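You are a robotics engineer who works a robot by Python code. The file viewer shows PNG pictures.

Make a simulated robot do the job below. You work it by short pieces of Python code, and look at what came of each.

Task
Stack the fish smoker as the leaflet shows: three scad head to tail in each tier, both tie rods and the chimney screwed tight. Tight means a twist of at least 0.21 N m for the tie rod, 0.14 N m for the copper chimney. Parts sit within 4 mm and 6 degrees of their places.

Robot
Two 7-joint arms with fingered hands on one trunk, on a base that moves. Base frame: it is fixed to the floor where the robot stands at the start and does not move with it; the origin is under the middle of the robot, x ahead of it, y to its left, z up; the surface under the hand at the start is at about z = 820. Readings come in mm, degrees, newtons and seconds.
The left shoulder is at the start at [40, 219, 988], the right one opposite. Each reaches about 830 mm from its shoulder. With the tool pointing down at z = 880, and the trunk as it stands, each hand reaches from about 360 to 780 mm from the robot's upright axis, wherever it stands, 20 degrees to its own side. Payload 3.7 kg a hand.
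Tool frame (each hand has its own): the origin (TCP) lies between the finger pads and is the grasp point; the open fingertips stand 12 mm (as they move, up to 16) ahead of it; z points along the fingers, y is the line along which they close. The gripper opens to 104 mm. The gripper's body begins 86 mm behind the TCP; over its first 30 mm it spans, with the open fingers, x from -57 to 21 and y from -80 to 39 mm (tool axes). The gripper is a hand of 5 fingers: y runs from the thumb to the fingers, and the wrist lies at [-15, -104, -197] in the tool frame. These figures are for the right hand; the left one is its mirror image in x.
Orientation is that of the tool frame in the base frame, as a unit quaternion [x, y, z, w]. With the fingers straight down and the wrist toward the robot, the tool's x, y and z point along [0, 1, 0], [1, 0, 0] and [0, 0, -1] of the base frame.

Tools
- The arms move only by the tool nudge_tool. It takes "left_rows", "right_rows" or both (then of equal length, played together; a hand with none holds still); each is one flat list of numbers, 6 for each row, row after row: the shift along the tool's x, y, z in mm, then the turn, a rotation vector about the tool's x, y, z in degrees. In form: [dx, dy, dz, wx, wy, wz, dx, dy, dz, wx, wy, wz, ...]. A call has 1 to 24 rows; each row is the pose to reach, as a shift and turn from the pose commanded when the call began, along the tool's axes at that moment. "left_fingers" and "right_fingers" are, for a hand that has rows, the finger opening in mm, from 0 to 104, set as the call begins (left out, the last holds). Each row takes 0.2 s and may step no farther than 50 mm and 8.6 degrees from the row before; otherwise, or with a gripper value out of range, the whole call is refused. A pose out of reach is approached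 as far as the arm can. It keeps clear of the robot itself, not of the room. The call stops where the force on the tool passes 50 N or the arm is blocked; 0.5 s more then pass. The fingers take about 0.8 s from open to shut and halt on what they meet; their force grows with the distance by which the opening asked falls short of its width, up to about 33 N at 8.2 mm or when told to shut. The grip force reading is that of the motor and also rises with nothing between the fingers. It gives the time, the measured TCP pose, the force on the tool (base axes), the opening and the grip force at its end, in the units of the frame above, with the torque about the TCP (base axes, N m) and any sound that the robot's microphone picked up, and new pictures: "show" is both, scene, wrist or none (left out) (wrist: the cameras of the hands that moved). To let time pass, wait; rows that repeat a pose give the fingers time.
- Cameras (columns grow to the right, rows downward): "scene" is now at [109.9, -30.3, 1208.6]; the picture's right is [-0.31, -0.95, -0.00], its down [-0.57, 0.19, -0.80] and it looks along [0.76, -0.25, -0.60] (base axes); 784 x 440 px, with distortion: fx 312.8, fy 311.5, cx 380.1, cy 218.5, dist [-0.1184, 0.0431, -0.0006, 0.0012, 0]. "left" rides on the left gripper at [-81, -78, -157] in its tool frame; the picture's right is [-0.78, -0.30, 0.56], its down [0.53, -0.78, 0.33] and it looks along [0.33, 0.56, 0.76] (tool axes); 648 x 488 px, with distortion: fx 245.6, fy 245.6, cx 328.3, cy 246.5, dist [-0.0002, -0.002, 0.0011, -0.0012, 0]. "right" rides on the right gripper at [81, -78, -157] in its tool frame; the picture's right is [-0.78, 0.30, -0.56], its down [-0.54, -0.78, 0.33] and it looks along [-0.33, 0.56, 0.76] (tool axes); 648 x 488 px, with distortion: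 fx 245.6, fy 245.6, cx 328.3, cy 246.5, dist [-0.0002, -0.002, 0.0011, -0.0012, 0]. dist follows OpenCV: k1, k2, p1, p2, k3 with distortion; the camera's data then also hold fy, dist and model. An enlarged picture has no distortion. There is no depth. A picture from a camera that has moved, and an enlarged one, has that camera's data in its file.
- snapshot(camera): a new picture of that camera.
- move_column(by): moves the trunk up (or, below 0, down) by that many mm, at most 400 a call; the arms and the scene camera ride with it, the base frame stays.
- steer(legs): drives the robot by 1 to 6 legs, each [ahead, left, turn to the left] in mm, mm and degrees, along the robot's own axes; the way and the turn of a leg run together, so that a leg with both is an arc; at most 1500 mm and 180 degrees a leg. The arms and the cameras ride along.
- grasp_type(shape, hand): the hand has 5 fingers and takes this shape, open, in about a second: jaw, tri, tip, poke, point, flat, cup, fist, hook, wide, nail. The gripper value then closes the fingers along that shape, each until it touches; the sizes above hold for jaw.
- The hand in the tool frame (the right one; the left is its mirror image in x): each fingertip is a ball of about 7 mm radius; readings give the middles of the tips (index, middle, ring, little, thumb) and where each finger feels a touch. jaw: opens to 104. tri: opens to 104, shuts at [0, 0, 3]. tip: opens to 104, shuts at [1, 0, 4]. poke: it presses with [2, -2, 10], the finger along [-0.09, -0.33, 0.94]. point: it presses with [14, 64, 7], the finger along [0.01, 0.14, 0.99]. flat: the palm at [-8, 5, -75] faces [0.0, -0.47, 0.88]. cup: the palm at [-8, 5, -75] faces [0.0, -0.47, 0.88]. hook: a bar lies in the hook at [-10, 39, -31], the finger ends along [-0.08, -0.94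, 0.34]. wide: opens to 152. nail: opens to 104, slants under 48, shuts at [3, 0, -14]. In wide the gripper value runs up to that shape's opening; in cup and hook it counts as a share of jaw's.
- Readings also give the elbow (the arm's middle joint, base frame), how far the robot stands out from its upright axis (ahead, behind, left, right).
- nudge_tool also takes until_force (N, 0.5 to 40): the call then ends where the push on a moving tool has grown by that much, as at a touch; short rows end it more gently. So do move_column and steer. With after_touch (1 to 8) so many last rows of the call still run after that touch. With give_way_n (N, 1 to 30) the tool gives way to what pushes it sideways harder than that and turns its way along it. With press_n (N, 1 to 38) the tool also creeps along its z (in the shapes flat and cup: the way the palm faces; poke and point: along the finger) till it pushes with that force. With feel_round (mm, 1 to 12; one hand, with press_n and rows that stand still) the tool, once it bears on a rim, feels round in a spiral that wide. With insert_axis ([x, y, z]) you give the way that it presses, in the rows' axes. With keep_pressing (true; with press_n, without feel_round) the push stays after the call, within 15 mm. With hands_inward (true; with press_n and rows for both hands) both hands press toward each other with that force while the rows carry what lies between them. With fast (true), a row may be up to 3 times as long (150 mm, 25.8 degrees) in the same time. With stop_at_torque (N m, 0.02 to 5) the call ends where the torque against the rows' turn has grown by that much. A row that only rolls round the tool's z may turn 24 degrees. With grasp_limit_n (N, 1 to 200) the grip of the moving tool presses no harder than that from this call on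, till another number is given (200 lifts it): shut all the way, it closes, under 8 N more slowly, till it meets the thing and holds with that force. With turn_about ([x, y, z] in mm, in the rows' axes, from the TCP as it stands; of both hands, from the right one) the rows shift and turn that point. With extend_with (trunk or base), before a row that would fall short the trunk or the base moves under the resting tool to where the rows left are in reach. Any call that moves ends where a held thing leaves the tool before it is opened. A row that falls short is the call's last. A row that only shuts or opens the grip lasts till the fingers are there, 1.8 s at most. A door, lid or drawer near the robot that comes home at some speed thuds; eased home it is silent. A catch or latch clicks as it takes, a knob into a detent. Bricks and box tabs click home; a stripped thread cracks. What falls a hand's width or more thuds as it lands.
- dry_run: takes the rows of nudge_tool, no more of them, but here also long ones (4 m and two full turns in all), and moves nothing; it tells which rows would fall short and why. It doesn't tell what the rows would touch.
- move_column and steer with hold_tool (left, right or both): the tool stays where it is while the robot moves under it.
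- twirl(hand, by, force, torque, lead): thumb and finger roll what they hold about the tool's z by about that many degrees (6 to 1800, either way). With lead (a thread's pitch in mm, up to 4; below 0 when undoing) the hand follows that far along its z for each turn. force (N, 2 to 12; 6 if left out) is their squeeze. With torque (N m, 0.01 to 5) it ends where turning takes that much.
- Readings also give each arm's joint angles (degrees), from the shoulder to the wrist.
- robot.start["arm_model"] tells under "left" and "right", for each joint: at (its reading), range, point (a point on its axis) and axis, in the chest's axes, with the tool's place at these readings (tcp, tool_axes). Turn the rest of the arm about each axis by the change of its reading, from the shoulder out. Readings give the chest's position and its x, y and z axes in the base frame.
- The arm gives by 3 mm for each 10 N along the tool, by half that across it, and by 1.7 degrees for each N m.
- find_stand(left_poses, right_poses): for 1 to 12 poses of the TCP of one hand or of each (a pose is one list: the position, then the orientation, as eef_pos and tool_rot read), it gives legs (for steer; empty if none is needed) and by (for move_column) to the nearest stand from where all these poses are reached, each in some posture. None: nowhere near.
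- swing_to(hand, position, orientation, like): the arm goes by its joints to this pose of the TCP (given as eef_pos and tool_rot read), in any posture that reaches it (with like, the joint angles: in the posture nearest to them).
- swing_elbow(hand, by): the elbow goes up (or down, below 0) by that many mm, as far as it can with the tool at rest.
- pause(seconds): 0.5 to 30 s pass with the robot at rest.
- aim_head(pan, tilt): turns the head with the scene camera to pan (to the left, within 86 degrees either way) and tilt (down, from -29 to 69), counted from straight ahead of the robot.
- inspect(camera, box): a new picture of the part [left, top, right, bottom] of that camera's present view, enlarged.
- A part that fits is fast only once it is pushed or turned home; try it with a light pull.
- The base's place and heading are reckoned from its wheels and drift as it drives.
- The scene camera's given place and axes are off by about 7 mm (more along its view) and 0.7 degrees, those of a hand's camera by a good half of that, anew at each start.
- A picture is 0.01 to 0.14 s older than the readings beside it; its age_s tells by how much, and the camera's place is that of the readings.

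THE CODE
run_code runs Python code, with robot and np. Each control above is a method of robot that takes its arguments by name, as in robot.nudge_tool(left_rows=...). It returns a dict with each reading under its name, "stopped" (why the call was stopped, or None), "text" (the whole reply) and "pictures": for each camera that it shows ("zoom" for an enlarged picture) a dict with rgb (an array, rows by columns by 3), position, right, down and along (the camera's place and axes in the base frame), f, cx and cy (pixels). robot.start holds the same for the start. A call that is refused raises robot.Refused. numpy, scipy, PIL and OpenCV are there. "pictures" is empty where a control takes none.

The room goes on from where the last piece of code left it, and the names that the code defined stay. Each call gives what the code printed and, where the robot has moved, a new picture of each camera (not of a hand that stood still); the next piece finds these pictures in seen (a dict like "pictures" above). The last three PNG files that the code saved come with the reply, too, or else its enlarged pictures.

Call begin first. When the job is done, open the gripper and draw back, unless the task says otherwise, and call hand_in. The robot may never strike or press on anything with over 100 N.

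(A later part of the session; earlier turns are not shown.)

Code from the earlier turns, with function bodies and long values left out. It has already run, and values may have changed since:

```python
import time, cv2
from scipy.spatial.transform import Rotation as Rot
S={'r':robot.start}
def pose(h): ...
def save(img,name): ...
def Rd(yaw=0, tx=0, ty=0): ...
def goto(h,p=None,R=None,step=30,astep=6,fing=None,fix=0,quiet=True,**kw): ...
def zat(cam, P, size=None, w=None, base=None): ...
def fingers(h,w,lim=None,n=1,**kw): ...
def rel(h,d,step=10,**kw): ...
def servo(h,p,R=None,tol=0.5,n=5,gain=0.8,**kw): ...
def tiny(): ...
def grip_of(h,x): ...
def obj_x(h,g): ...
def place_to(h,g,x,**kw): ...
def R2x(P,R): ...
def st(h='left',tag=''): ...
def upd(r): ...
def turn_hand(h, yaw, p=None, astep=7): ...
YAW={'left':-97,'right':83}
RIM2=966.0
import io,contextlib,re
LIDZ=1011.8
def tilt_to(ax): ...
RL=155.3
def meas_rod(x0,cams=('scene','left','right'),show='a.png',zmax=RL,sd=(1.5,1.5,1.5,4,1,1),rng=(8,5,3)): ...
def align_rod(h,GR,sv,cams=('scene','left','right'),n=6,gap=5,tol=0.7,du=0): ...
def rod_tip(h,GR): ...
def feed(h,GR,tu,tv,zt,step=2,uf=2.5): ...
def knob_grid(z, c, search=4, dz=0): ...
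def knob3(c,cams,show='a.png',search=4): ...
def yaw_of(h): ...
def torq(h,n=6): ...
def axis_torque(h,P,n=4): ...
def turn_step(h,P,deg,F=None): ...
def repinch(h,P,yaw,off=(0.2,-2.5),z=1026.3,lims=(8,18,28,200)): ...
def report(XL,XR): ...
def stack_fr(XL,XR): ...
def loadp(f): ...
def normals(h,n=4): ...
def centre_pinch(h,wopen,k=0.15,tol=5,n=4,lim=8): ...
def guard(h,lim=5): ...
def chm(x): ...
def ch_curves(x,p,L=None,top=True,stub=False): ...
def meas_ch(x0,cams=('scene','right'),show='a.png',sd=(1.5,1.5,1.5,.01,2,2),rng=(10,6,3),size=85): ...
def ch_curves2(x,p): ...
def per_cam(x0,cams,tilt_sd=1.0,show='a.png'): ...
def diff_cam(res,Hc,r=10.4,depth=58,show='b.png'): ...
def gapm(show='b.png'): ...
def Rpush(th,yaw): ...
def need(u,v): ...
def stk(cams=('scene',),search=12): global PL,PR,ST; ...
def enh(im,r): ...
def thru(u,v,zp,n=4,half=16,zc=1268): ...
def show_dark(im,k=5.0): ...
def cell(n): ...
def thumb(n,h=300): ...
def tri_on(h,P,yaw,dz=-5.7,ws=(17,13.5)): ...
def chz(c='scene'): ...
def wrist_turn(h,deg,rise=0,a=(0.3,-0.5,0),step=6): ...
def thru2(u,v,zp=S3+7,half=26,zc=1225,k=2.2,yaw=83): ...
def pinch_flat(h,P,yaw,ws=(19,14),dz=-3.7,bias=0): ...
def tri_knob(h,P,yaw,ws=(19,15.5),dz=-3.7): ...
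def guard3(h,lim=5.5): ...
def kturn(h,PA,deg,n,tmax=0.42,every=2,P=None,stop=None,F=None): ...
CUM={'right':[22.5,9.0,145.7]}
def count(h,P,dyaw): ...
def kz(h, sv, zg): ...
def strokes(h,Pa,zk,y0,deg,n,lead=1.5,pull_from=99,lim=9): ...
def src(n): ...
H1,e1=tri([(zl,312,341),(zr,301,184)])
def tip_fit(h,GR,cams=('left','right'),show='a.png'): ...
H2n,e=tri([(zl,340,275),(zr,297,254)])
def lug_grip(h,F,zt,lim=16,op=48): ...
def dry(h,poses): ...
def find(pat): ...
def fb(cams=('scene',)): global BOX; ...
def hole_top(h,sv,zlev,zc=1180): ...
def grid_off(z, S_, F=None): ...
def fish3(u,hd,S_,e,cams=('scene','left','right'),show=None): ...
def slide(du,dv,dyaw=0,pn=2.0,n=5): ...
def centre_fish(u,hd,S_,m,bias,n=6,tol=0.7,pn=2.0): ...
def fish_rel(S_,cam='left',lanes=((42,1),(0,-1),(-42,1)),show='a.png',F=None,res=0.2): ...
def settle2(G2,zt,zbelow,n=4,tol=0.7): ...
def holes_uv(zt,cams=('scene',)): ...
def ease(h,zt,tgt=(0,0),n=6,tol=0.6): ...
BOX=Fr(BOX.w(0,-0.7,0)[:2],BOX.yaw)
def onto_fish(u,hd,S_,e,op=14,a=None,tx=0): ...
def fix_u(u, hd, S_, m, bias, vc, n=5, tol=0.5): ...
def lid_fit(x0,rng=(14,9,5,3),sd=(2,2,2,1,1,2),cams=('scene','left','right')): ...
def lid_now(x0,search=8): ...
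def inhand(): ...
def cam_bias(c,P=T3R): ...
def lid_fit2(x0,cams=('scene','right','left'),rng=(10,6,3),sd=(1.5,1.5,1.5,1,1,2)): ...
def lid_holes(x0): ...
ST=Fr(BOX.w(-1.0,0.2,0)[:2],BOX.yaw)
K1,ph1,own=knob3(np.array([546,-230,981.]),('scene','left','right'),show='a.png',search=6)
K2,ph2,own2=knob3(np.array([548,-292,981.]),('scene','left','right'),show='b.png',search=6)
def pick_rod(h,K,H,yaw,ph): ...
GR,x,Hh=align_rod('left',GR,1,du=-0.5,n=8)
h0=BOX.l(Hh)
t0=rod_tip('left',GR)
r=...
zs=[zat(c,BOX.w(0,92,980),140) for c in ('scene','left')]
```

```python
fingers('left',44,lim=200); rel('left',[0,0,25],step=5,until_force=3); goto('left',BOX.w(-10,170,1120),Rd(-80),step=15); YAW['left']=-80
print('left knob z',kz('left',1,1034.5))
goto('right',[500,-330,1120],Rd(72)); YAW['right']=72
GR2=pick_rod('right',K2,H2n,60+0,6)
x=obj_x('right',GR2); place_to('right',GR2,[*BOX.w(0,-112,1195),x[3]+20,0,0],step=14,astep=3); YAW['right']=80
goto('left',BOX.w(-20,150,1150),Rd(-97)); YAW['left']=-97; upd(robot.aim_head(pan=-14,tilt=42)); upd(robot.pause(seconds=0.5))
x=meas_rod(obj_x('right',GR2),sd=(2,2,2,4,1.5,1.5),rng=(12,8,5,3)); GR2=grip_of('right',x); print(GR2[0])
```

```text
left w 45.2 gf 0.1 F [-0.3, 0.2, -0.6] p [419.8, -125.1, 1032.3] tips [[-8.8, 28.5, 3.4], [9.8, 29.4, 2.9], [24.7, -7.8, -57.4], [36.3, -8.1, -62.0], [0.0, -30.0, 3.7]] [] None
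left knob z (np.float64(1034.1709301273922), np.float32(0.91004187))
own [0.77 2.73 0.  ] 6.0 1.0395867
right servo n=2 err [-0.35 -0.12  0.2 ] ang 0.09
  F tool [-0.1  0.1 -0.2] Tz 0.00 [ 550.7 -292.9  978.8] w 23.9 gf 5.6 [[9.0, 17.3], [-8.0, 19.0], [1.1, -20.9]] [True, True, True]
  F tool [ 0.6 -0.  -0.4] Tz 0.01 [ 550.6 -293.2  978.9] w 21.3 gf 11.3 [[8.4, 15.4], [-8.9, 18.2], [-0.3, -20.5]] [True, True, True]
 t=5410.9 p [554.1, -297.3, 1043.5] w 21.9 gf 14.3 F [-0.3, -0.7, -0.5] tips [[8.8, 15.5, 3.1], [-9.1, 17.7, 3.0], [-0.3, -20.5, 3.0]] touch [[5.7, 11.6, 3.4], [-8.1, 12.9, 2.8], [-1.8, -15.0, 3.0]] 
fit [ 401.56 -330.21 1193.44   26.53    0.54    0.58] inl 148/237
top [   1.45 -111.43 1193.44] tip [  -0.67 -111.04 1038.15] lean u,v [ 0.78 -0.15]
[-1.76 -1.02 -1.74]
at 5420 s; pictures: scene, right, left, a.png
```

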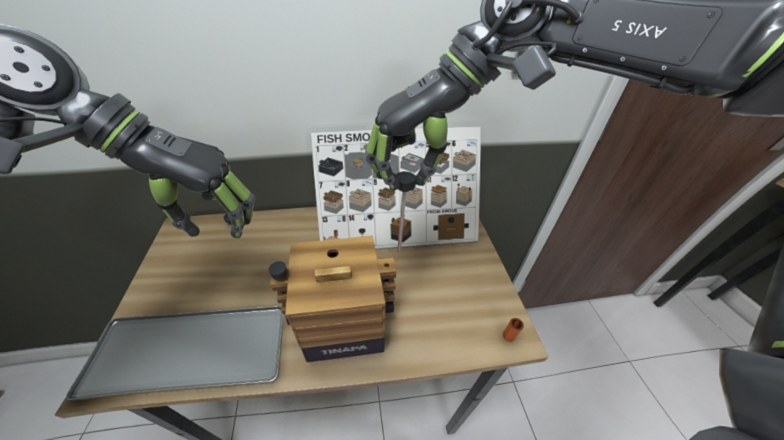

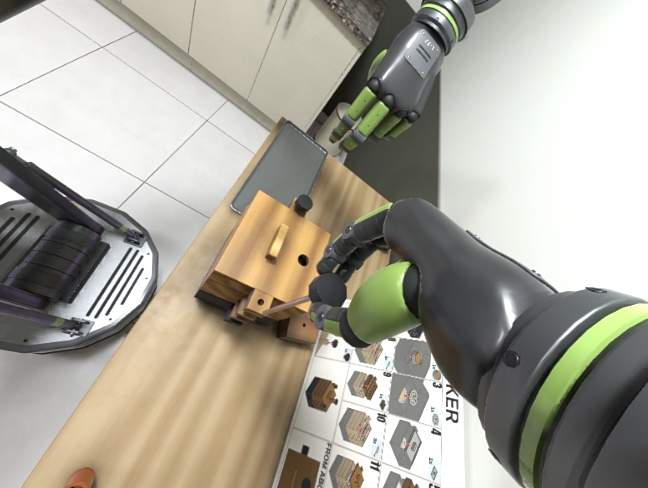

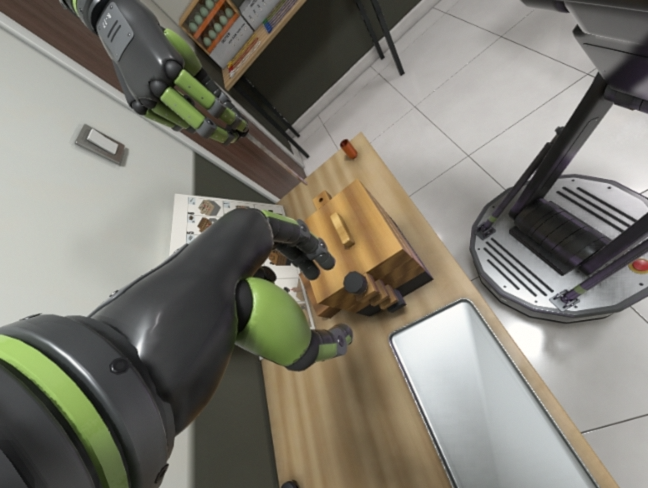

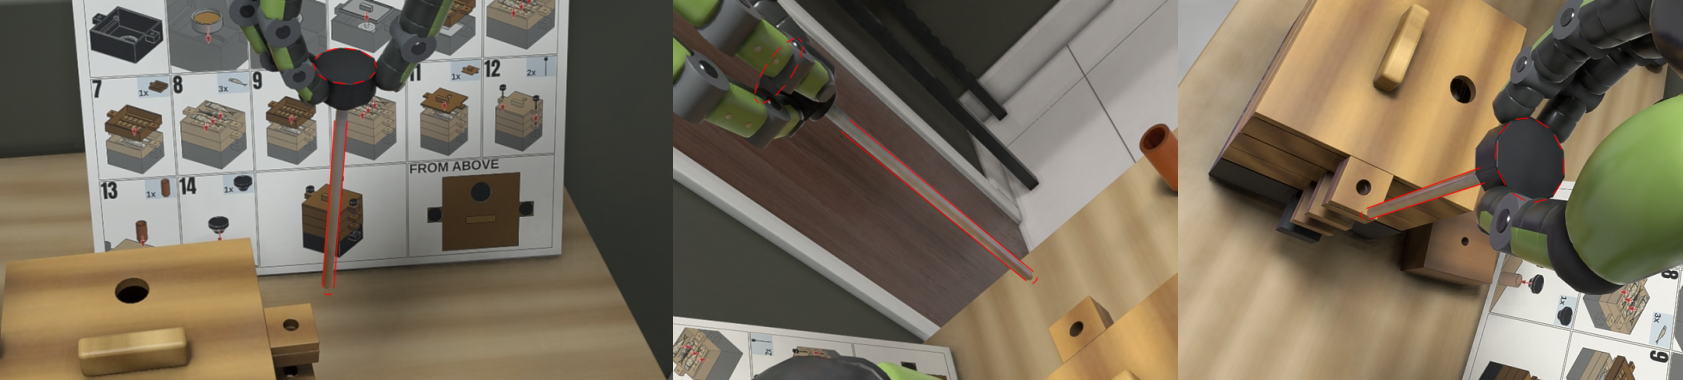

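```python
place_to('right',GR2,[*BOX.w(0,-91,LIDZ+9+RL),x[3],0,0],step=6,astep=1,until_force=2.5); upd(robot.pause(seconds=0.5))
GR2,x,Hh=align_rod('right',GR2,-1,du=0.1,n=8)
zs=[zat(c,Hh,45) for c in ('scene','left','right')]; save(np.hstack([cv2.resize(z['rgb'],None,fx=300/z['rgb'].shape[0],fy=300/z['rgb'].shape[0]) for z in zs]),'a.png')
h0=BOX.l(Hh); t0=rod_tip('right',GR2); print(h0,t0)
r=feed('right',GR2,h0[0]+0.1,h0[1]-0.3,992,step=1.2)
for zt,stp in ((950,2),(915,2),(886,1.5),(871,0.8)):
    if r['stopped']: break
    r=feed('right',GR2,h0[0]+0.2,h0[1]-0.6,zt,step=stp)
zs=[zat(c,BOX.w(0,-92,980),140) for c in ('scene','right')]; save(np.hstack([z['rgb'][:436] for z in zs]),'b.png')
```

```text
fit [ 401.63 -309.64 1175.29   26.72    0.24   -0.21] inl 158/237
top [  -0.45  -90.95 1175.29] tip [  -0.31  -90.11 1019.99] lean u,v [-0.05 -0.31]
0 hole [  -1.4   -89.43 1011.79] [0.54, 0.42, 0.47] move [-0.99  0.68 -3.2 ]
fit [ 400.14 -308.95 1173.34   26.51   -0.04   -0.44] inl 151/237
top [  -1.99  -90.41 1173.34] tip [  -0.92  -89.88 1018.05] lean u,v [-0.39 -0.19]
1 hole [  -0.68  -89.92 1011.19] [0.18, 0.84, 0.94] move [ 0.35 -0.04 -1.86]
[  -0.68  -89.92 1011.19] [  -0.92  -89.88 1018.05]
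 t=5429.7 p [401.2, -308.4, 1144.6] w 22.0 gf 14.0 F [-0.12, -0.08, -0.48] tips [[8.8, 14.7, 3.7], [-9.1, 17.7, 3.0], [-0.3, -20.5, 3.0]] touch [[5.4, 11.6, 3.8], [-8.4, 13.1, 3.5], [-1.6, -15.3, 3.1]] 
tip [  1.58 -88.81 991.34] T [0.0, -0.04, -0.03]
 t=5435.1 p [397.4, -310.0, 1105.0] w 21.3 gf 11.1 F [0.36, 0.37, -0.68] tips [[9.0, 15.2, 3.6], [-8.1, 17.7, 4.2], [-0.3, -20.5, 3.0]] touch [[5.8, 11.1, 3.5], [-6.4, 13.0, 3.8], [-0.9, -14.8, 3.4]] 
tip [ -2.05 -90.77 951.74] T [-0.02, -0.03, -0.02]
 t=5440.1 p [399.2, -309.4, 1067.0] w 21.3 gf 11.6 F [-0.03, 0.21, -0.63] tips [[9.0, 15.2, 3.6], [-9.1, 18.1, 2.9], [-0.6, -21.2, 2.9]] touch [[6.6, 11.0, 4.5], [-8.0, 12.8, 2.5], [-1.1, -14.9, 2.9]] 
tip [ -0.32 -89.69 913.75] T [0.03, 0.04, 0.02]
 t=5445.3 p [399.1, -310.6, 1039.7] w 20.2 gf 8.0 F [0.14, 0.19, -0.54] tips [[9.0, 15.2, 3.6], [-9.3, 18.2, 3.3], [0.0, -20.5, 2.7]] touch [[6.2, 11.0, 4.0], [-8.4, 11.8, 3.7], [-1.5, -14.8, 3.1]] 
tip [  0.31 -91.2  886.46] T [-0.02, 0.03, 0.04]
STOP stopped in row 13 (right hand): the force on the tool changed by as much as was asked; the commanded pose now lies on the row's line, as far along as the tool got
 t=5448.9 p [399.4, -309.5, 1032.2] w 21.4 gf 12.0 F [-1.19, 0.26, 0.34] tips [[7.5, 14.4, 3.3], [-10.0, 19.4, 4.3], [0.5, -20.6, 2.7]] touch [[5.6, 11.7, 2.7], [-9.6, 13.9, 3.7], [-1.0, -15.4, 3.8]] 
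tip [  0.51 -90.07 878.96] T [-0.02, -0.05, 0.03]
at 5449 s; pictures: scene, right, a.png, b.png
```

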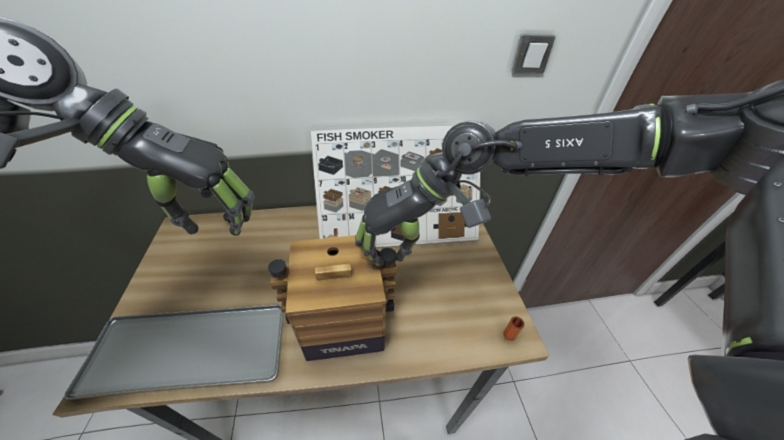

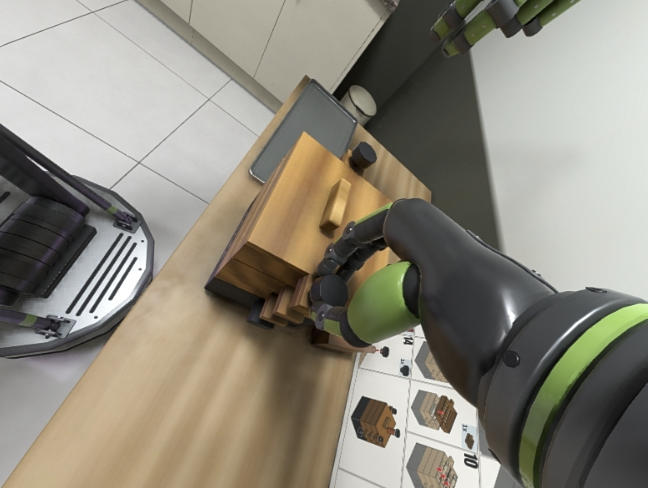

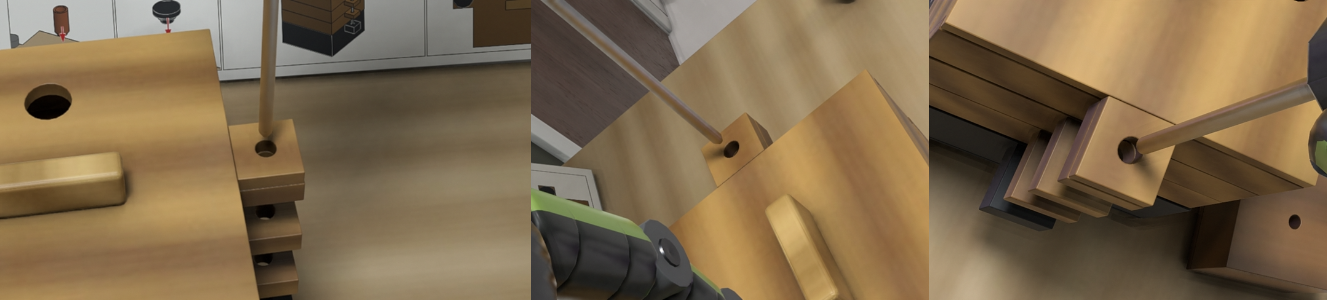

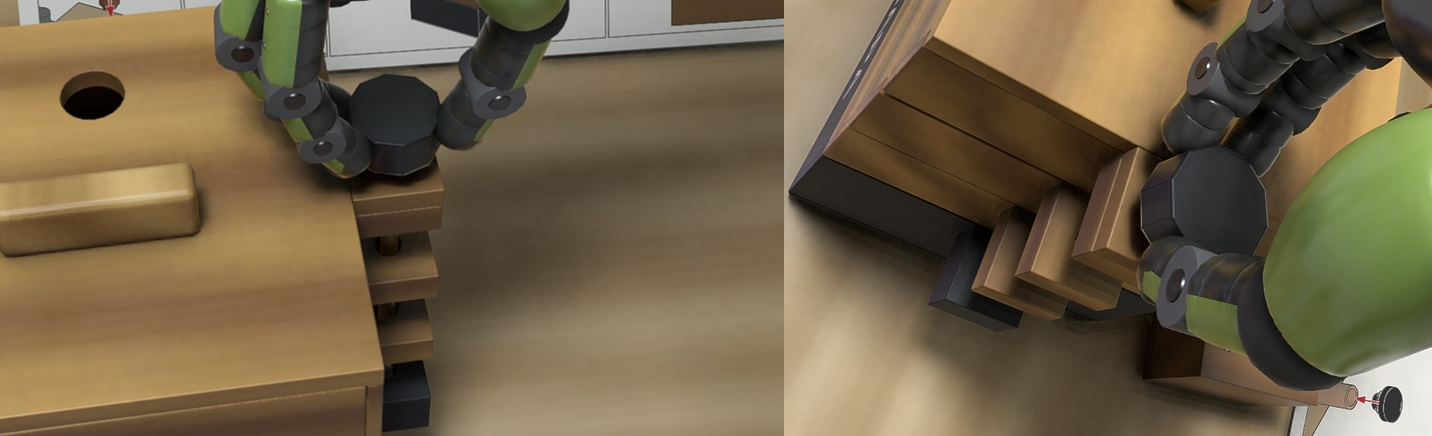

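```python
fingers('right',44,lim=200); upd(robot.aim_head(pan=-8,tilt=44)); upd(robot.pause(seconds=0.5))
print('z',kz('right',-1,1034.3),kz('left',1,1034.3))
PR=BOX.w(0,-91.3,1034.3); PX,ph,s=knob_grid(zat('right',PR,55),PR,4); print(BOX.l(PX),ph,s); CUM['right']=[0,ph,0]; PaR=np.array([*PX[:2],0])
goto('left',BOX.w(-10,200,1130),Rd(-85))
zkR,why=strokes('right',PaR,1034.3,186,100,9,lead=1.25,pull_from=1e9); print(zkR,why); st('right'); tiny()
```

```text
right w 44.3 gf 0.1 F [-0.3, -0.2, 0.4] p [398.0, -311.5, 1031.4] tips [[8.9, 28.9, 4.0], [-8.7, 29.8, 4.3], [-25.6, -6.9, -56.4], [-36.9, -7.8, -63.2], [0.0, -30.0, 3.5]] [] None
z (np.float64(1035.394492447405), np.float32(0.93200934)) (np.float64(1034.694321076019), np.float32(0.8854754))
[  -0.65  -92.09 1034.3 ] 31.5 0.8669603
left at [ 421.7  -19.9 1132.9] err [ 1.84 -0.79  2.9 ] ang 0.04 q [84.9, 49.9, -63.2, 95.1, 112.0, -84.0, -37.5] F [0.5, 0.2, -0.6]
 turned to 86 F [2.6, 0.1, -0.4] T [0.01, -0.04, 0.03] z 1030.7 
   knob turned -96.0 (hand -99.9) total -96.0 s 0.82
right at [ 402.5 -308.4 1032.6] err [1.  2.2 2.1] ang 0.28 q [98.9, 19.8, -104.6, 72.9, -52.0, 107.1, 47.5] F [-0.2, -0.1, -0.2]
 turned to 86 F [0.3, 1.1, 3.1] T [0.03, -0.01, 0.0] z 1031.0 
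   knob turned -97.5 (hand -100.1) total -193.5 s 0.83
 turned to 86 F [3.0, 3.0, -0.5] T [0.03, 0.0, 0.0] z 1030.0 
   knob turned -96.0 (hand -100.1) total -289.5 s 0.84
 turned to 86 F [5.3, -0.5, -0.8] T [0.01, -0.01, 0.01] z 1030.4 
   knob turned -99.0 (hand -99.9) total -388.5 s 0.88
 turned to 86 F [4.7, -1.0, 0.6] T [0.0, 0.02, 0.02] z 1029.9 
   knob turned -102.0 (hand -100.0) total -490.5 s 0.86
 turned to 86 F [1.4, -0.3, 1.4] T [-0.02, -0.03, 0.01] z 1028.6 
   knob turned -99.0 (hand -100.1) total -589.5 s 0.86
 turned to 86 F [2.0, 1.3, -0.7] T [0.04, 0.0, 0.04] z 1027.9 
   knob turned -94.5 (hand -100.1) total -684.0 s 0.87
 turned to 86 F [3.0, -0.2, 0.2] T [0.01, -0.02, 0.05] z 1027.6 
   knob turned -102.0 (hand -100.2) total -786.0 s 0.85
 turned to 85 F [3.1, 0.4, -0.8] T [0.08, 0.01, 0.01] z 1028.5 
   knob turned -97.5 (hand -100.7) total -883.5 s 0.88
1031.1706140719355 None
 t=5578.1 p [404.4, -310.6, 1028.5] w 21.0 gf 8.9 F [3.1, 0.4, -0.8] tips [[9.0, 16.5, 5.1], [-8.9, 16.2, 2.9], [0.2, -20.7, 3.1]] touch [[7.5, 11.5, 4.5], [-6.6, 11.8, 2.9], [-0.3, -16.1, 3.1]]
at 5578 s; pictures: scene, right, left
```

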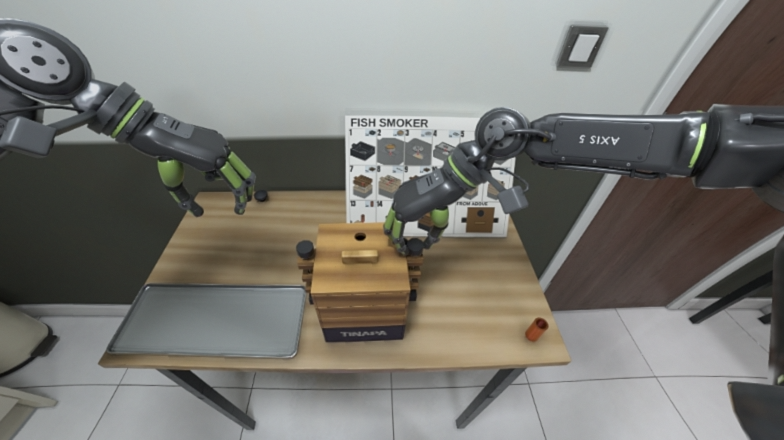

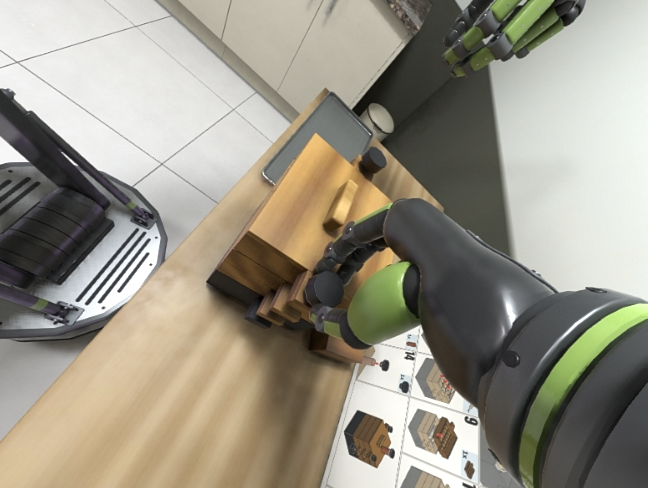

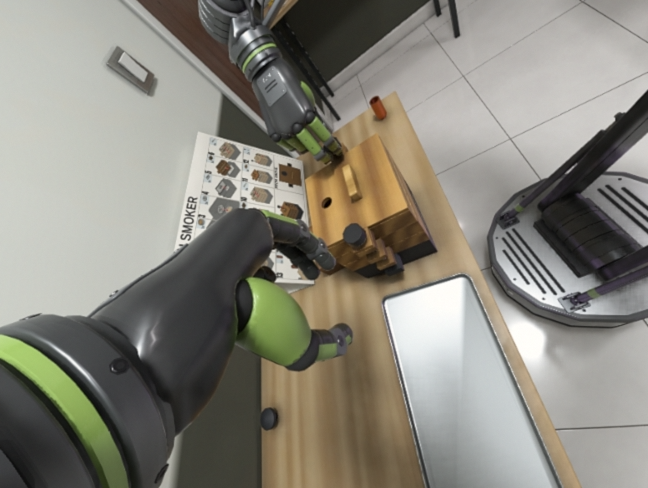

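```python
fingers('right',46,lim=200); rel('right',[0,0,30],step=5,until_force=3); goto('right',BOX.w(-10,-190,1110),Rd(90)); YAW['right']=90; upd(robot.pause(seconds=0.5))
print('z',kz('right',-1,1031.5),kz('left',1,1034.3))
PL=BOX.w(0.3,92,1034.3); turn_hand('left',-60,p=PL+[0,0,45]); goto('left',PL+[0,0,20],Rd(-60),fing=44,step=6,until_force=3); upd(robot.pause(seconds=0.5))
PX,ph,s=knob_grid(zat('left',PL,55),PL,4); print(BOX.l(PX),ph,s); CUM['left']=[0,ph,0]; PaL=np.array([*PX[:2],0])
zkL,why=strokes('left',PaL,1034.3,-38,100,9,lead=1.25,pull_from=1e9); print(zkL,why); st('left'); tiny()
```

```text
right w 46.6 gf 0.0 F [0.1, 0.0, -1.4] p [402.9, -310.6, 1028.7] tips [[9.2, 29.8, 3.6], [-9.3, 30.4, 4.3], [-25.4, -7.0, -56.3], [-37.5, -8.3, -62.0], [-0.6, -32.5, 3.1]] [] None
right at [ 385.1 -404.6 1112.4] err [2.42 2.73 2.4 ] ang 0.43 q [118.3, 60.7, -110.9, 102.3, -46.5, 68.5, 124.1] F [0.5, 0.1, -0.2]
z (np.float64(1033.1231363979275), np.float32(0.9306867)) (np.float64(1034.6927853152295), np.float32(0.9346497))
[  -0.41   91.81 1034.3 ] 6.0 1.042802
 turned to -138 F [3.8, 2.0, -0.8] T [0.04, -0.04, 0.06] z 1031.3 
   knob turned -96.0 (hand -99.8) total -96.0 s 0.76
 turned to -138 F [1.0, 2.2, 0.9] T [0.01, -0.03, 0.04] z 1031.1 
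   knob turned -94.5 (hand -100.1) total -190.5 s 0.76
 turned to -138 F [4.5, -3.0, 0.3] T [-0.02, -0.08, 0.01] z 1030.6 
   knob turned -94.5 (hand -100.3) total -285.0 s 0.76
left at [ 419.2 -125.6 1031. ] err [-1.   3.2  0.9] ang 0.28 q [83.0, 42.3, -81.3, 117.5, 63.9, -66.2, 40.4] F [0.1, 0.0, -0.4]
 turned to -138 F [2.6, -1.6, 1.0] T [-0.01, 0.02, 0.02] z 1029.1 
   knob turned -105.0 (hand -99.8) total -390.0 s 0.70
 turned to -138 F [3.4, 2.9, -0.1] T [0.04, -0.02, 0.06] z 1029.3 
   knob turned -96.0 (hand -99.9) total -486.0 s 0.72
 turned to -138 F [2.5, -0.3, 0.3] T [0.05, -0.02, 0.04] z 1028.1 
   knob turned -99.0 (hand -100.0) total -585.0 s 0.78
 turned to -138 F [1.3, 0.6, 3.0] T [0.04, -0.02, 0.03] z 1027.6 
   knob turned -93.0 (hand -100.0) total -678.0 s 0.81
 turned to -138 F [2.3, -1.7, 0.1] T [-0.01, -0.01, -0.03] z 1027.7 
   knob turned -100.5 (hand -100.0) total -778.5 s 0.72
 turned to -138 F [2.5, 0.2, 0.0] T [0.02, 0.0, 0.02] z 1028.9 
   knob turned -100.5 (hand -100.1) total -879.0 s 0.75
1031.1752435181907 None
 t=5706.5 p [419.4, -127.1, 1028.9] w 22.5 gf 8.9 F [2.5, 0.2, 0.0] tips [[-9.2, 17.1, 3.9], [8.8, 17.9, 2.7], [0.0, -20.1, 3.0]] touch [[-6.9, 13.8, 4.8], [6.4, 14.2, 4.2], [0.9, -15.4, 2.4]]
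at 5706 s; pictures: scene, right, left
```

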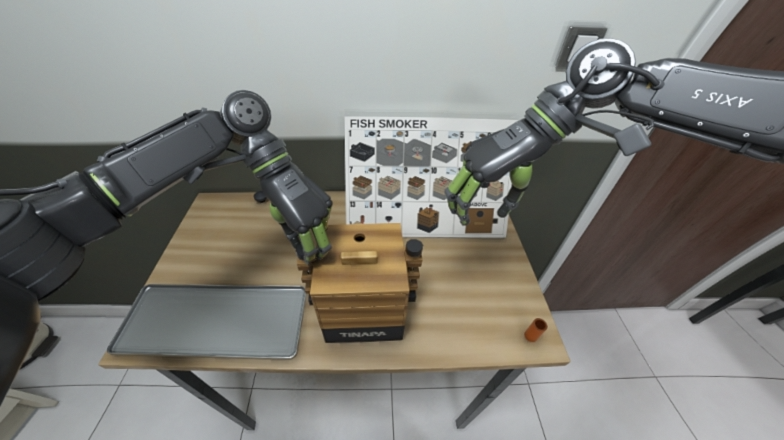

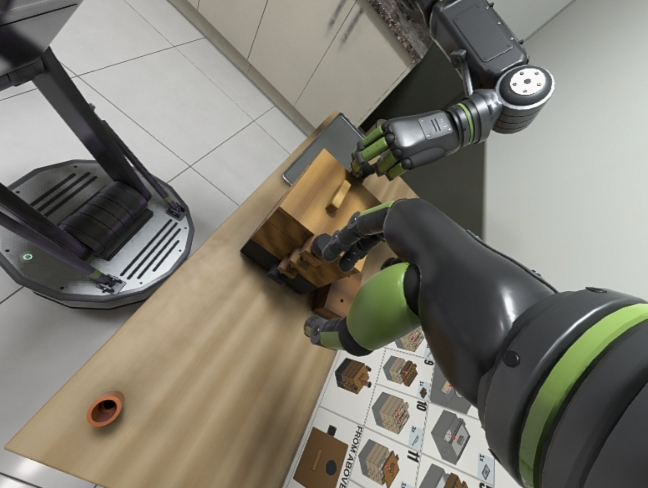

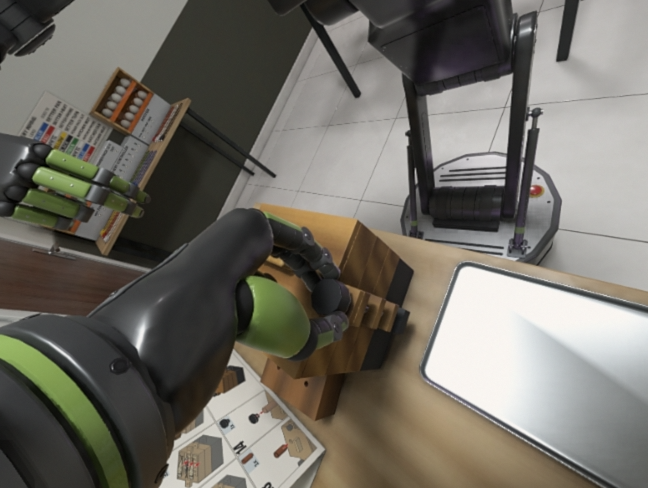

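```python
def run_down(h,Pa,zk,y0,n,tstop=0.08,deg=100,lim=9):
    sx=0.4 if h=='right' else -0.4
    for k in range(n):
        upd(robot.nudge_tool(**{h+'_rows':[0.]*6,h+'_fingers':44},grasp_limit_n=200))
        with contextlib.redirect_stdout(io.StringIO()):
            turn_hand(h,y0); R=Rd(y0); c=np.array(Pa)-R.apply([sx,0.3,0]); c[2]=zk-3.5
            servo(h,c,R,tol=0.9,n=4,until_force=2.5)
        upd(robot.nudge_tool(**{h+'_rows':[0.]*6*3,h+'_fingers':0},grasp_limit_n=lim))
        nn=int(np.ceil(deg/5)); rows=[float(x) for j in range(1,nn+1) for x in (0,0,deg/360*j/nn,0,0,deg*j/nn)]
        r=upd(robot.nudge_tool(**{h+'_rows':rows},turn_about=[sx,-0.5,0],stop_at_torque=0.14))
        dy=(yaw_of(h)-y0+180)%360-180; YAW[h]=y0+dy; zk+=dy/360
        Ta,F,T=axis_torque(h,[Pa[0],Pa[1],zk]); print('T %.3f'%Ta,'F',np.round(F,1),r['stopped'] or '',end=' '); count(h,[Pa[0],Pa[1],zk],dy)
        if Ta>tstop: return zk,'torque'
    return zk,None
PaL=PaL+[0.7,0,0]; zkL=1031.9
zkL,why=run_down('left',PaL,zkL,-38,8); print(zkL,why); st('left'); tiny()
```

```text
T 0.012 F [ 2.4 -0.7  0.4]     knob turned -93.0 (hand -100.0) total -972.0 s 0.76
T 0.045 F [ 2.7 -0.4  3.2]     knob turned -100.5 (hand -99.8) total -1072.5 s 0.73
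T 0.041 F [ 1.1 -3.3  1.6]     knob turned -87.0 (hand -100.1) total -1159.5 s 0.71
T 0.014 F [ 2.6 -3.9  0.2]     knob turned -90.0 (hand -100.1) total -1249.5 s 0.68
T 0.062 F [-1.8 -2.4  0. ]     knob turned -106.5 (hand -99.9) total -1356.0 s 0.71
T 0.072 F [ 1.2 -0.4 -0.2]     knob turned -91.5 (hand -99.9) total -1447.5 s 0.75
T 0.076 F [-2.8  0.6  0.1] stopped in row 20 (left hand): the torque grew by the amount asked; the commanded pose is now the measured one    knob turned -94.5 (hand -94.5) total -1542.0 s 0.70
T 0.103 F [2.1 0.1 0.1] stopped in row 5 (left hand): the torque grew by the amount asked; the commanded pose is now the measured one    knob turned -3.0 (hand -20.9) total -1545.0 s 0.92
1029.9137179493948 torque
 t=5832.6 p [422.1, -126.7, 1027.1] w 21.6 gf 9.3 F [2.49, -0.07, 0.09] tips [[-8.7, 19.1, 3.9], [7.1, 14.8, 3.9], [1.1, -20.4, 2.8]] touch [[-8.2, 14.2, 3.4], [4.5, 10.9, 3.4], [0.0, -13.4, 2.9]]
at 5834 s; pictures: scene, left
```

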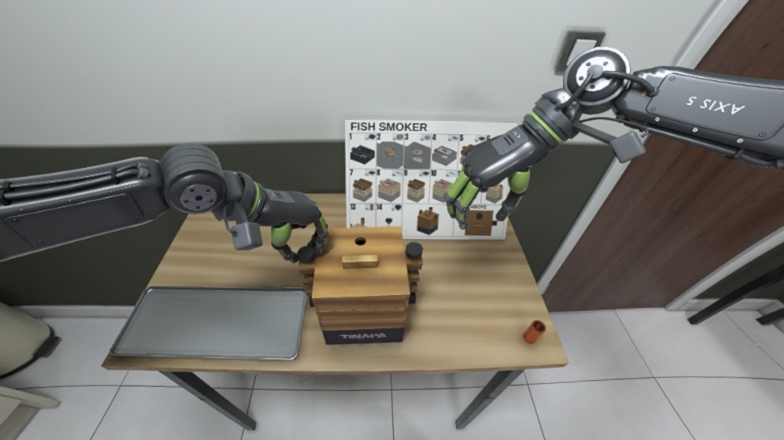

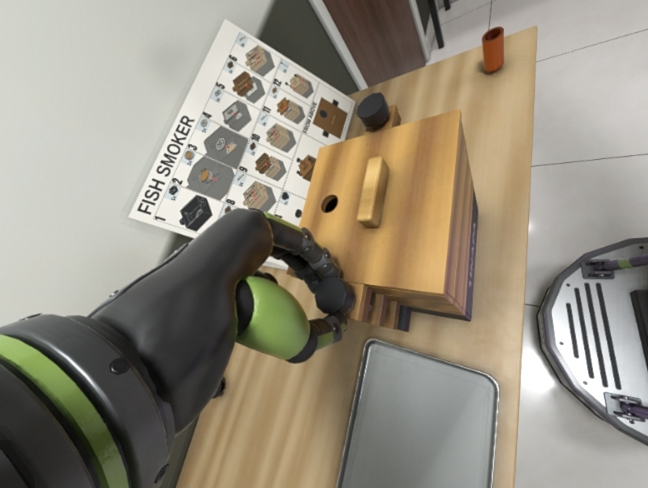

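```python
fingers('left',46,lim=200); rel('left',[0,0,30],step=5,until_force=3); turn_hand('left',-85,p=BOX.w(-10,190,1115)); upd(robot.pause(seconds=0.5))
print('z',kz('right',-1,1032.5),kz('left',1,1030.3))
z1=zat('scene',BOX.w(-75,0,RIM2),150); z2=zat('right',BOX.w(0,-85,RIM2+20),130); save(np.hstack([z1['rgb'][:436],z2['rgb'][:436]]),'a.png')
turn_hand('right',120,p=[PaR[0],PaR[1],1075]); goto('right',[PaR[0],PaR[1],1052],Rd(120),fing=44,step=6,until_force=3); upd(robot.pause(seconds=0.5))
PX,ph,s=knob_grid(zat('right',[PaR[0],PaR[1],1032],55),np.array([PaR[0],PaR[1],1032.2]),4); print(BOX.l(PX),ph,s,CUM['right']); CUM['right'][1]=ph
PaR=PaR+[0.9,0,0]; zkR,why=run_down('right',PaR,1032.3,186,8); print(zkR,why); st('right')
```

```text
left w 46.8 gf 0.1 F [0.7, -0.3, 1.0] p [421.9, -127.3, 1030.5] tips [[-7.8, 29.9, 4.1], [8.1, 30.7, 4.1], [24.7, -7.6, -55.7], [35.7, -6.8, -62.3], [1.0, -31.9, 2.4]] [] None
left at [ 422.2 -126.  1056.8] err [ 0.3  1.3 -3.7] ang 0.00 q [97.9, 43.5, -96.1, 110.1, 89.8, -50.7, 8.9] F [0.1, 0.1, -0.5]
z (np.float64(1032.8880635073708), np.float32(0.96529907)) (np.float64(1030.3621387936419), np.float32(0.9632538))
[  -1.36  -92.28 1032.2 ] 13.5 0.9240063 [np.float64(-883.5), np.float64(12.0), 0]
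T 0.019 F [ 2.5  0.  -0.2]     knob turned -94.5 (hand -99.4) total -978.0 s 0.77
T 0.027 F [-1.6 -0.5  0.4]     knob turned -97.5 (hand -99.9) total -1075.5 s 0.78
T 0.036 F [2.9 1.1 0.1]     knob turned -100.5 (hand -100.0) total -1176.0 s 0.91
T 0.006 F [-1.1  2.3  0.3]     knob turned -97.5 (hand -100.0) total -1273.5 s 0.90
T 0.064 F [-3.2  0.  -0.8]     knob turned -96.0 (hand -99.7) total -1369.5 s 0.89
T 0.133 F [ 2.1 -0.2  0.8]     knob turned -87.0 (hand -99.9) total -1456.5 s 0.86
1030.6363050536404 torque
 t=5940.4 p [405.6, -311.3, 1026.5] w 21.3 gf 8.9 F [2.12, -0.69, 0.02] tips [[7.9, 18.2, 3.5], [-8.0, 17.0, 4.3], [0.2, -20.2, 3.1]] touch [[6.9, 14.2, 3.9], [-6.2, 12.6, 4.8], [0.6, -14.6, 2.9]]
at 5940 s; pictures: scene, right, left, a.png
```

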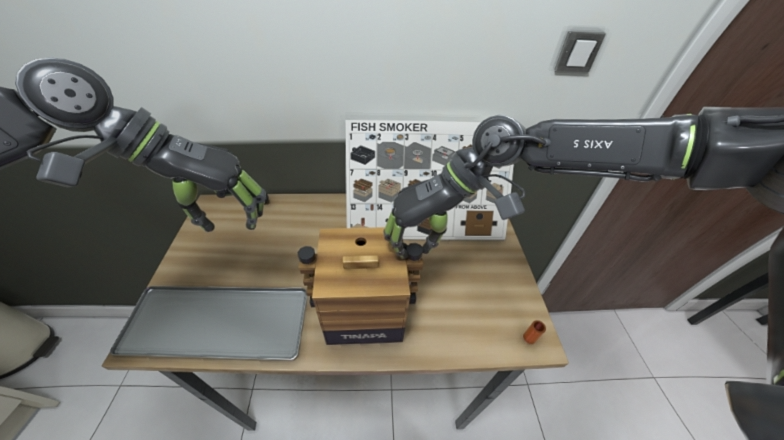

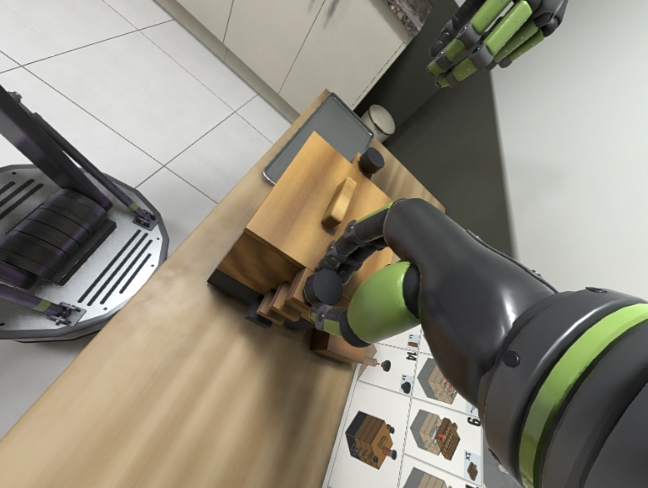

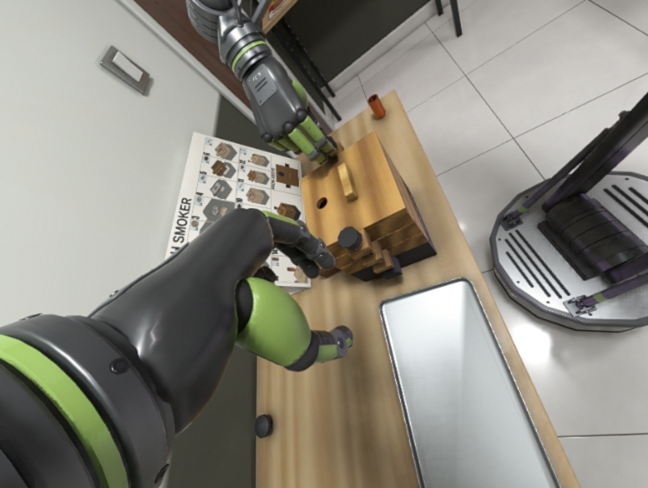

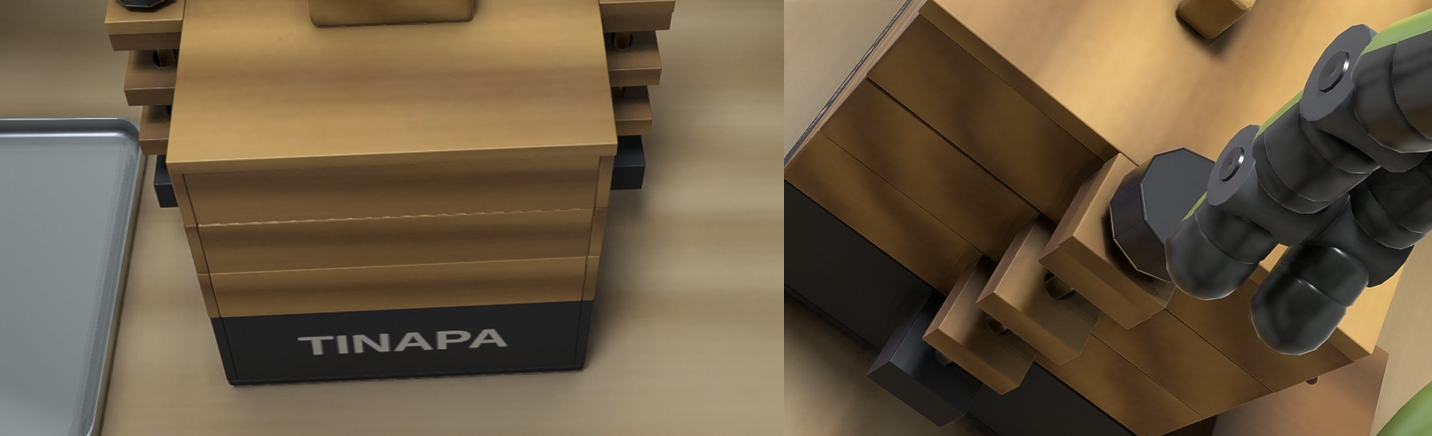

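```python
fingers('right',46,lim=200); rel('right',[0,0,25],step=5,until_force=3); turn_hand('right',120,p=BOX.w(-10,-170,1090)); upd(robot.pause(seconds=0.5))
PL=BOX.w(0.3,92,1030.2); PR=BOX.w(0,-91.5,1030.2); stk(); ST_A=ST
def tighten(h,PA,P,F,target,deg=4,nmax=22,ymin=None):
    Ts=[]; ph0=knob_grid(zat(h,P,55),np.array(P,float),4)[1]; tot=0; last=ph0
    for k in range(nmax):
        with contextlib.redirect_stdout(io.StringIO()): Ta,F=turn_step(h,PA,deg,F if F is not None and np.linalg.norm(F)>2.2 else None)
        ph=knob_grid(zat(h,P,55),np.array(P,float),4)[1]; d=-((ph-last+18)%36-18); tot+=d; last=ph; Ts.append((Ta,tot)); tp=S['r'][h+'_fingertips']
        print('yaw %.0f T %.3f knob %.1f'%(yaw_of(h),Ta,tot),'F',np.round(F,1),'gf',S['r'][h+'_finger_force'],'thumb x',tp[4][0])
        if np.linalg.norm(F)>6.5 or abs(tp[4][0])>5: print('guard'); break
        if len(Ts)>1 and (Ts[-1][0]+Ts[-2][0])/2>target: break
        if Ta>target+0.05: break
    YAW[h]=YAW[h]+((yaw_of(h)-YAW[h]+180)%360-180); return Ts,F
PA,F=tri_knob('right',PR,172,ws=(19,15.5,12.3))
if PA is not None: Ts,F=tighten('right',PA,PR,F,0.22,deg=5,nmax=16)
tiny()
```

```text
right w 45.2 gf 0.1 F [1.1, 0.2, -0.9] p [405.0, -311.1, 1026.4] tips [[8.6, 30.2, 3.1], [-7.8, 29.9, 3.6], [-26.0, -7.5, -56.3], [-35.5, -7.8, -62.0], [0.3, -31.3, 2.5]] [] None
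centre [  -0.4   -0.  1030.2] shift [0.85 0.45] rot 0.28 dist 183.5
right w 45.2 gf 0.1 F [-0.4, 0.2, 0.2] p [385.1, -389.2, 1088.5] tips [[8.6, 30.2, 3.1], [-7.8, 29.9, 3.6], [-24.8, -6.8, -55.5], [-35.5, -7.8, -62.0], [0.3, -31.3, 2.5]] [] None
 own [  -0.79  -92.13 1030.2 ] ph 18.0 1.15
 in tool [ 1.5   1.34 -5.09]
  F tool [-0.1  0.5 -0.2] Tz -0.01 [ 402.5 -309.6 1025.4] w 20.4 gf 5.8 [[8.9, 16.6], [-8.8, 16.5], [-0.3, -21.7]] [True, True, True]
  F tool [ 0.4  0.9 -0.5] Tz -0.06 [ 402.4 -309.5 1025.4] w 20.4 gf 5.3 [[8.9, 16.6], [-9.3, 16.9], [-0.1, -22.0]] [True, True, True]
  F tool [ 0.7 -0.2  0.1] Tz 0.01 [ 402.7 -309.8 1025.4] w 18.9 gf 12.9 [[8.5, 17.7], [-9.3, 16.1], [-0.2, -20.5]] [True, True, True]
  F tool [0.7 0.2 0.1] Tz -0.05 [ 402.5 -309.7 1025.5] w 16.5 gf 17.5 [[9.2, 15.9], [-9.8, 16.1], [-0.2, -20.4]] [True, True, True]
yaw 167 T 0.090 knob -3.0 F [-0.6 -0.4 -0.2] gf 19.5 thumb x -1.3
yaw 162 T 0.165 knob 4.5 F [ 2.5 -1.2  0.6] gf 18.6 thumb x -1.7
yaw 157 T 0.168 knob 9.0 F [-0.2 -2.2 -0.3] gf 19.6 thumb x -1.7
yaw 152 T 0.150 knob 13.5 F [ 2.6 -0.4  0.1] gf 16.0 thumb x 0.8
yaw 147 T 0.149 knob 18.0 F [0.1 1.7 0. ] gf 16.3 thumb x 0.8
yaw 142 T 0.186 knob 18.0 F [ 0.2  1.1 -0.1] gf 16.0 thumb x 0.8
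yaw 137 T 0.170 knob 25.5 F [ 2.   1.6 -0.1] gf 16.7 thumb x 0.8
yaw 132 T 0.200 knob 31.5 F [-1.8  1.5 -0.3] gf 16.9 thumb x 0.5
yaw 127 T 0.191 knob 33.0 F [ 2.8  1.4 -0.3] gf 16.9 thumb x -1.2
yaw 122 T 0.200 knob 39.0 F [ 2.6 -1.3  2.6] gf 15.8 thumb x -0.3
yaw 117 T 0.215 knob 43.5 F [ 2.6 -1.3  0.1] gf 16.8 thumb x -0.3
yaw 112 T 0.225 knob 46.5 F [ 0.2 -0.7 -0.1] gf 16.5 thumb x -0.3
at 5995 s; pictures: scene, right
```

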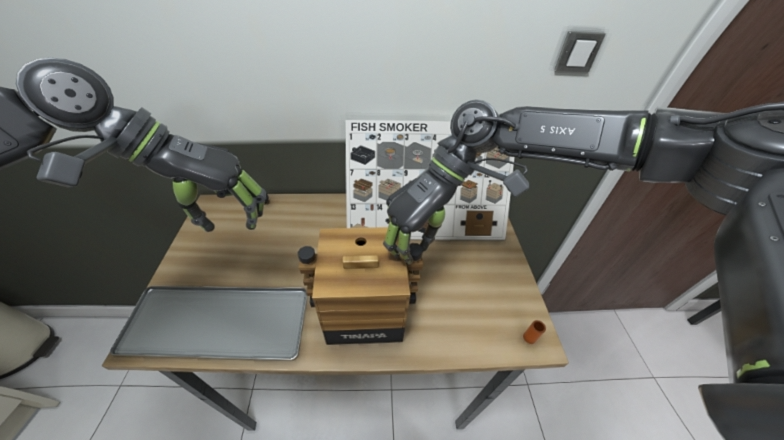

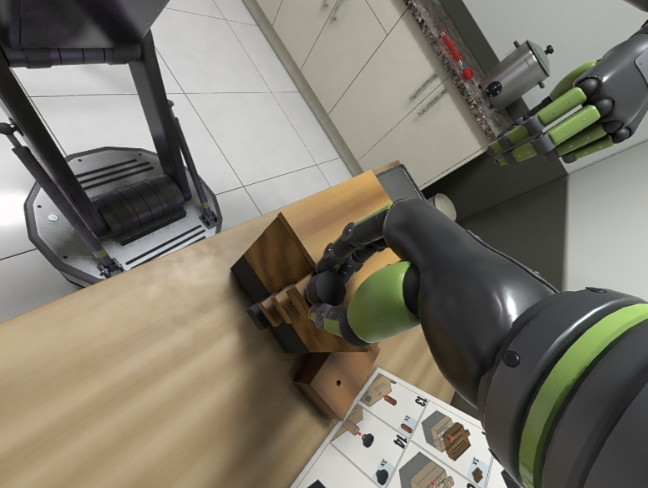

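```python
def let_go(h,PA,park,yaw):
    with contextlib.redirect_stdout(io.StringIO()): turn_step(h,PA,-5,None)
    upd(robot.nudge_tool(**{h+'_rows':[0.]*6*2,h+'_fingers':28},grasp_limit_n=200)); upd(robot.nudge_tool(**{h+'_rows':[0.]*6,h+'_fingers':46}))
    rel(h,[0,0,28],step=5,until_force=3); turn_hand(h,yaw,p=park); upd(robot.pause(seconds=0.5))
let_go('right',PA,BOX.w(-10,-190,1110),100); stk()
PA,F=tri_knob('left',PL,-42,ws=(19,15.5,12.0))
if PA is not None: Ts,F=tighten('left',PA,PL,F,0.28,deg=5,nmax=19)
tiny()
```

```text
right at [ 381.3 -409.7 1106.5] err [-1.38 -2.37 -3.5 ] ang 0.29 q [114.7, 59.3, -109.9, 99.4, -44.1, 72.9, 112.9] F [-0.4, -0.1, 0.1]
centre [  -0.25    0.19 1030.2 ] shift [1.   0.64] rot 0.28 dist 183.5
left w 46.8 gf 0.0 F [-0.6, 0.1, 0.0] p [417.6, -26.3, 1115.5] tips [[-7.8, 29.9, 4.1], [8.1, 30.7, 4.1], [24.7, -7.6, -55.7], [35.7, -6.8, -62.3], [-0.1, -32.1, 3.2]] [] None
left at [ 418.7 -131.2 1050.7] err [-0.12 -3.65  1.5 ] ang 0.36 q [99.9, 41.8, -99.1, 116.1, 73.1, -54.2, 39.6] F [0.5, 0.1, 0.7]
 own [   0.26   91.62 1030.2 ] ph 7.5 1.12
 in tool [-0.47  0.62 -4.  ]
  F tool [-1.   1.7 -1.1] Tz 0.01 [ 419.9 -127.7 1026.6] w 20.9 gf 6.2 [[-8.7, 18.5], [7.9, 18.4], [-0.6, -21.3]] [True, True, True]
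  F tool [-0.2  1.7 -0.2] Tz 0.02 [ 419.4 -126.3 1026. ] w 22.7 gf 11.0 [[-8.7, 17.9], [7.8, 16.7], [-0.4, -20.3]] [True, True, True]
  F tool [-0.1  1.2  0. ] Tz 0.03 [ 419.3 -126.2 1025.9] w 20.7 gf 15.4 [[-8.0, 16.6], [9.5, 17.4], [0.5, -19.9]] [True, True, True]
  F tool [-0.4  1.1  0.3] Tz -0.03 [ 419.3 -126.4 1026. ] w 18.8 gf 19.5 [[-9.2, 16.1], [8.8, 15.8], [1.0, -19.5]] [True, True, True]
yaw -47 T 0.161 knob 1.5 F [ 1.7 -1.8 -0.1] gf 22.9 thumb x -0.9
yaw -51 T 0.246 knob 4.5 F [-1.3 -1.5 -1.1] gf 21.6 thumb x 0.4
yaw -57 T 0.232 knob 10.5 F [-2.7 -1.7 -1.4] gf 23.5 thumb x 1.4
yaw -62 T 0.225 knob 15.0 F [-1.1 -2.1 -0.2] gf 24.9 thumb x 1.4
yaw -67 T 0.246 knob 19.5 F [-2.2 -1.5  0.5] gf 26.1 thumb x 1.4
yaw -72 T 0.285 knob 24.0 F [-1.2  1.1 -0.7] gf 25.1 thumb x 1.4
yaw -76 T 0.226 knob 27.0 F [ 1.6  1.2 -2.6] gf 20.5 thumb x 1.8
yaw -82 T 0.256 knob 30.0 F [ 2.   1.1 -0.6] gf 22.8 thumb x -0.2
yaw -86 T 0.281 knob 31.5 F [-1.1 -1.3  2.4] gf 22.7 thumb x -0.2
yaw -92 T 0.299 knob 39.0 F [ 3.3 -2.1  0.5] gf 23.8 thumb x 0.0
at 6048 s; pictures: scene, right, left
```

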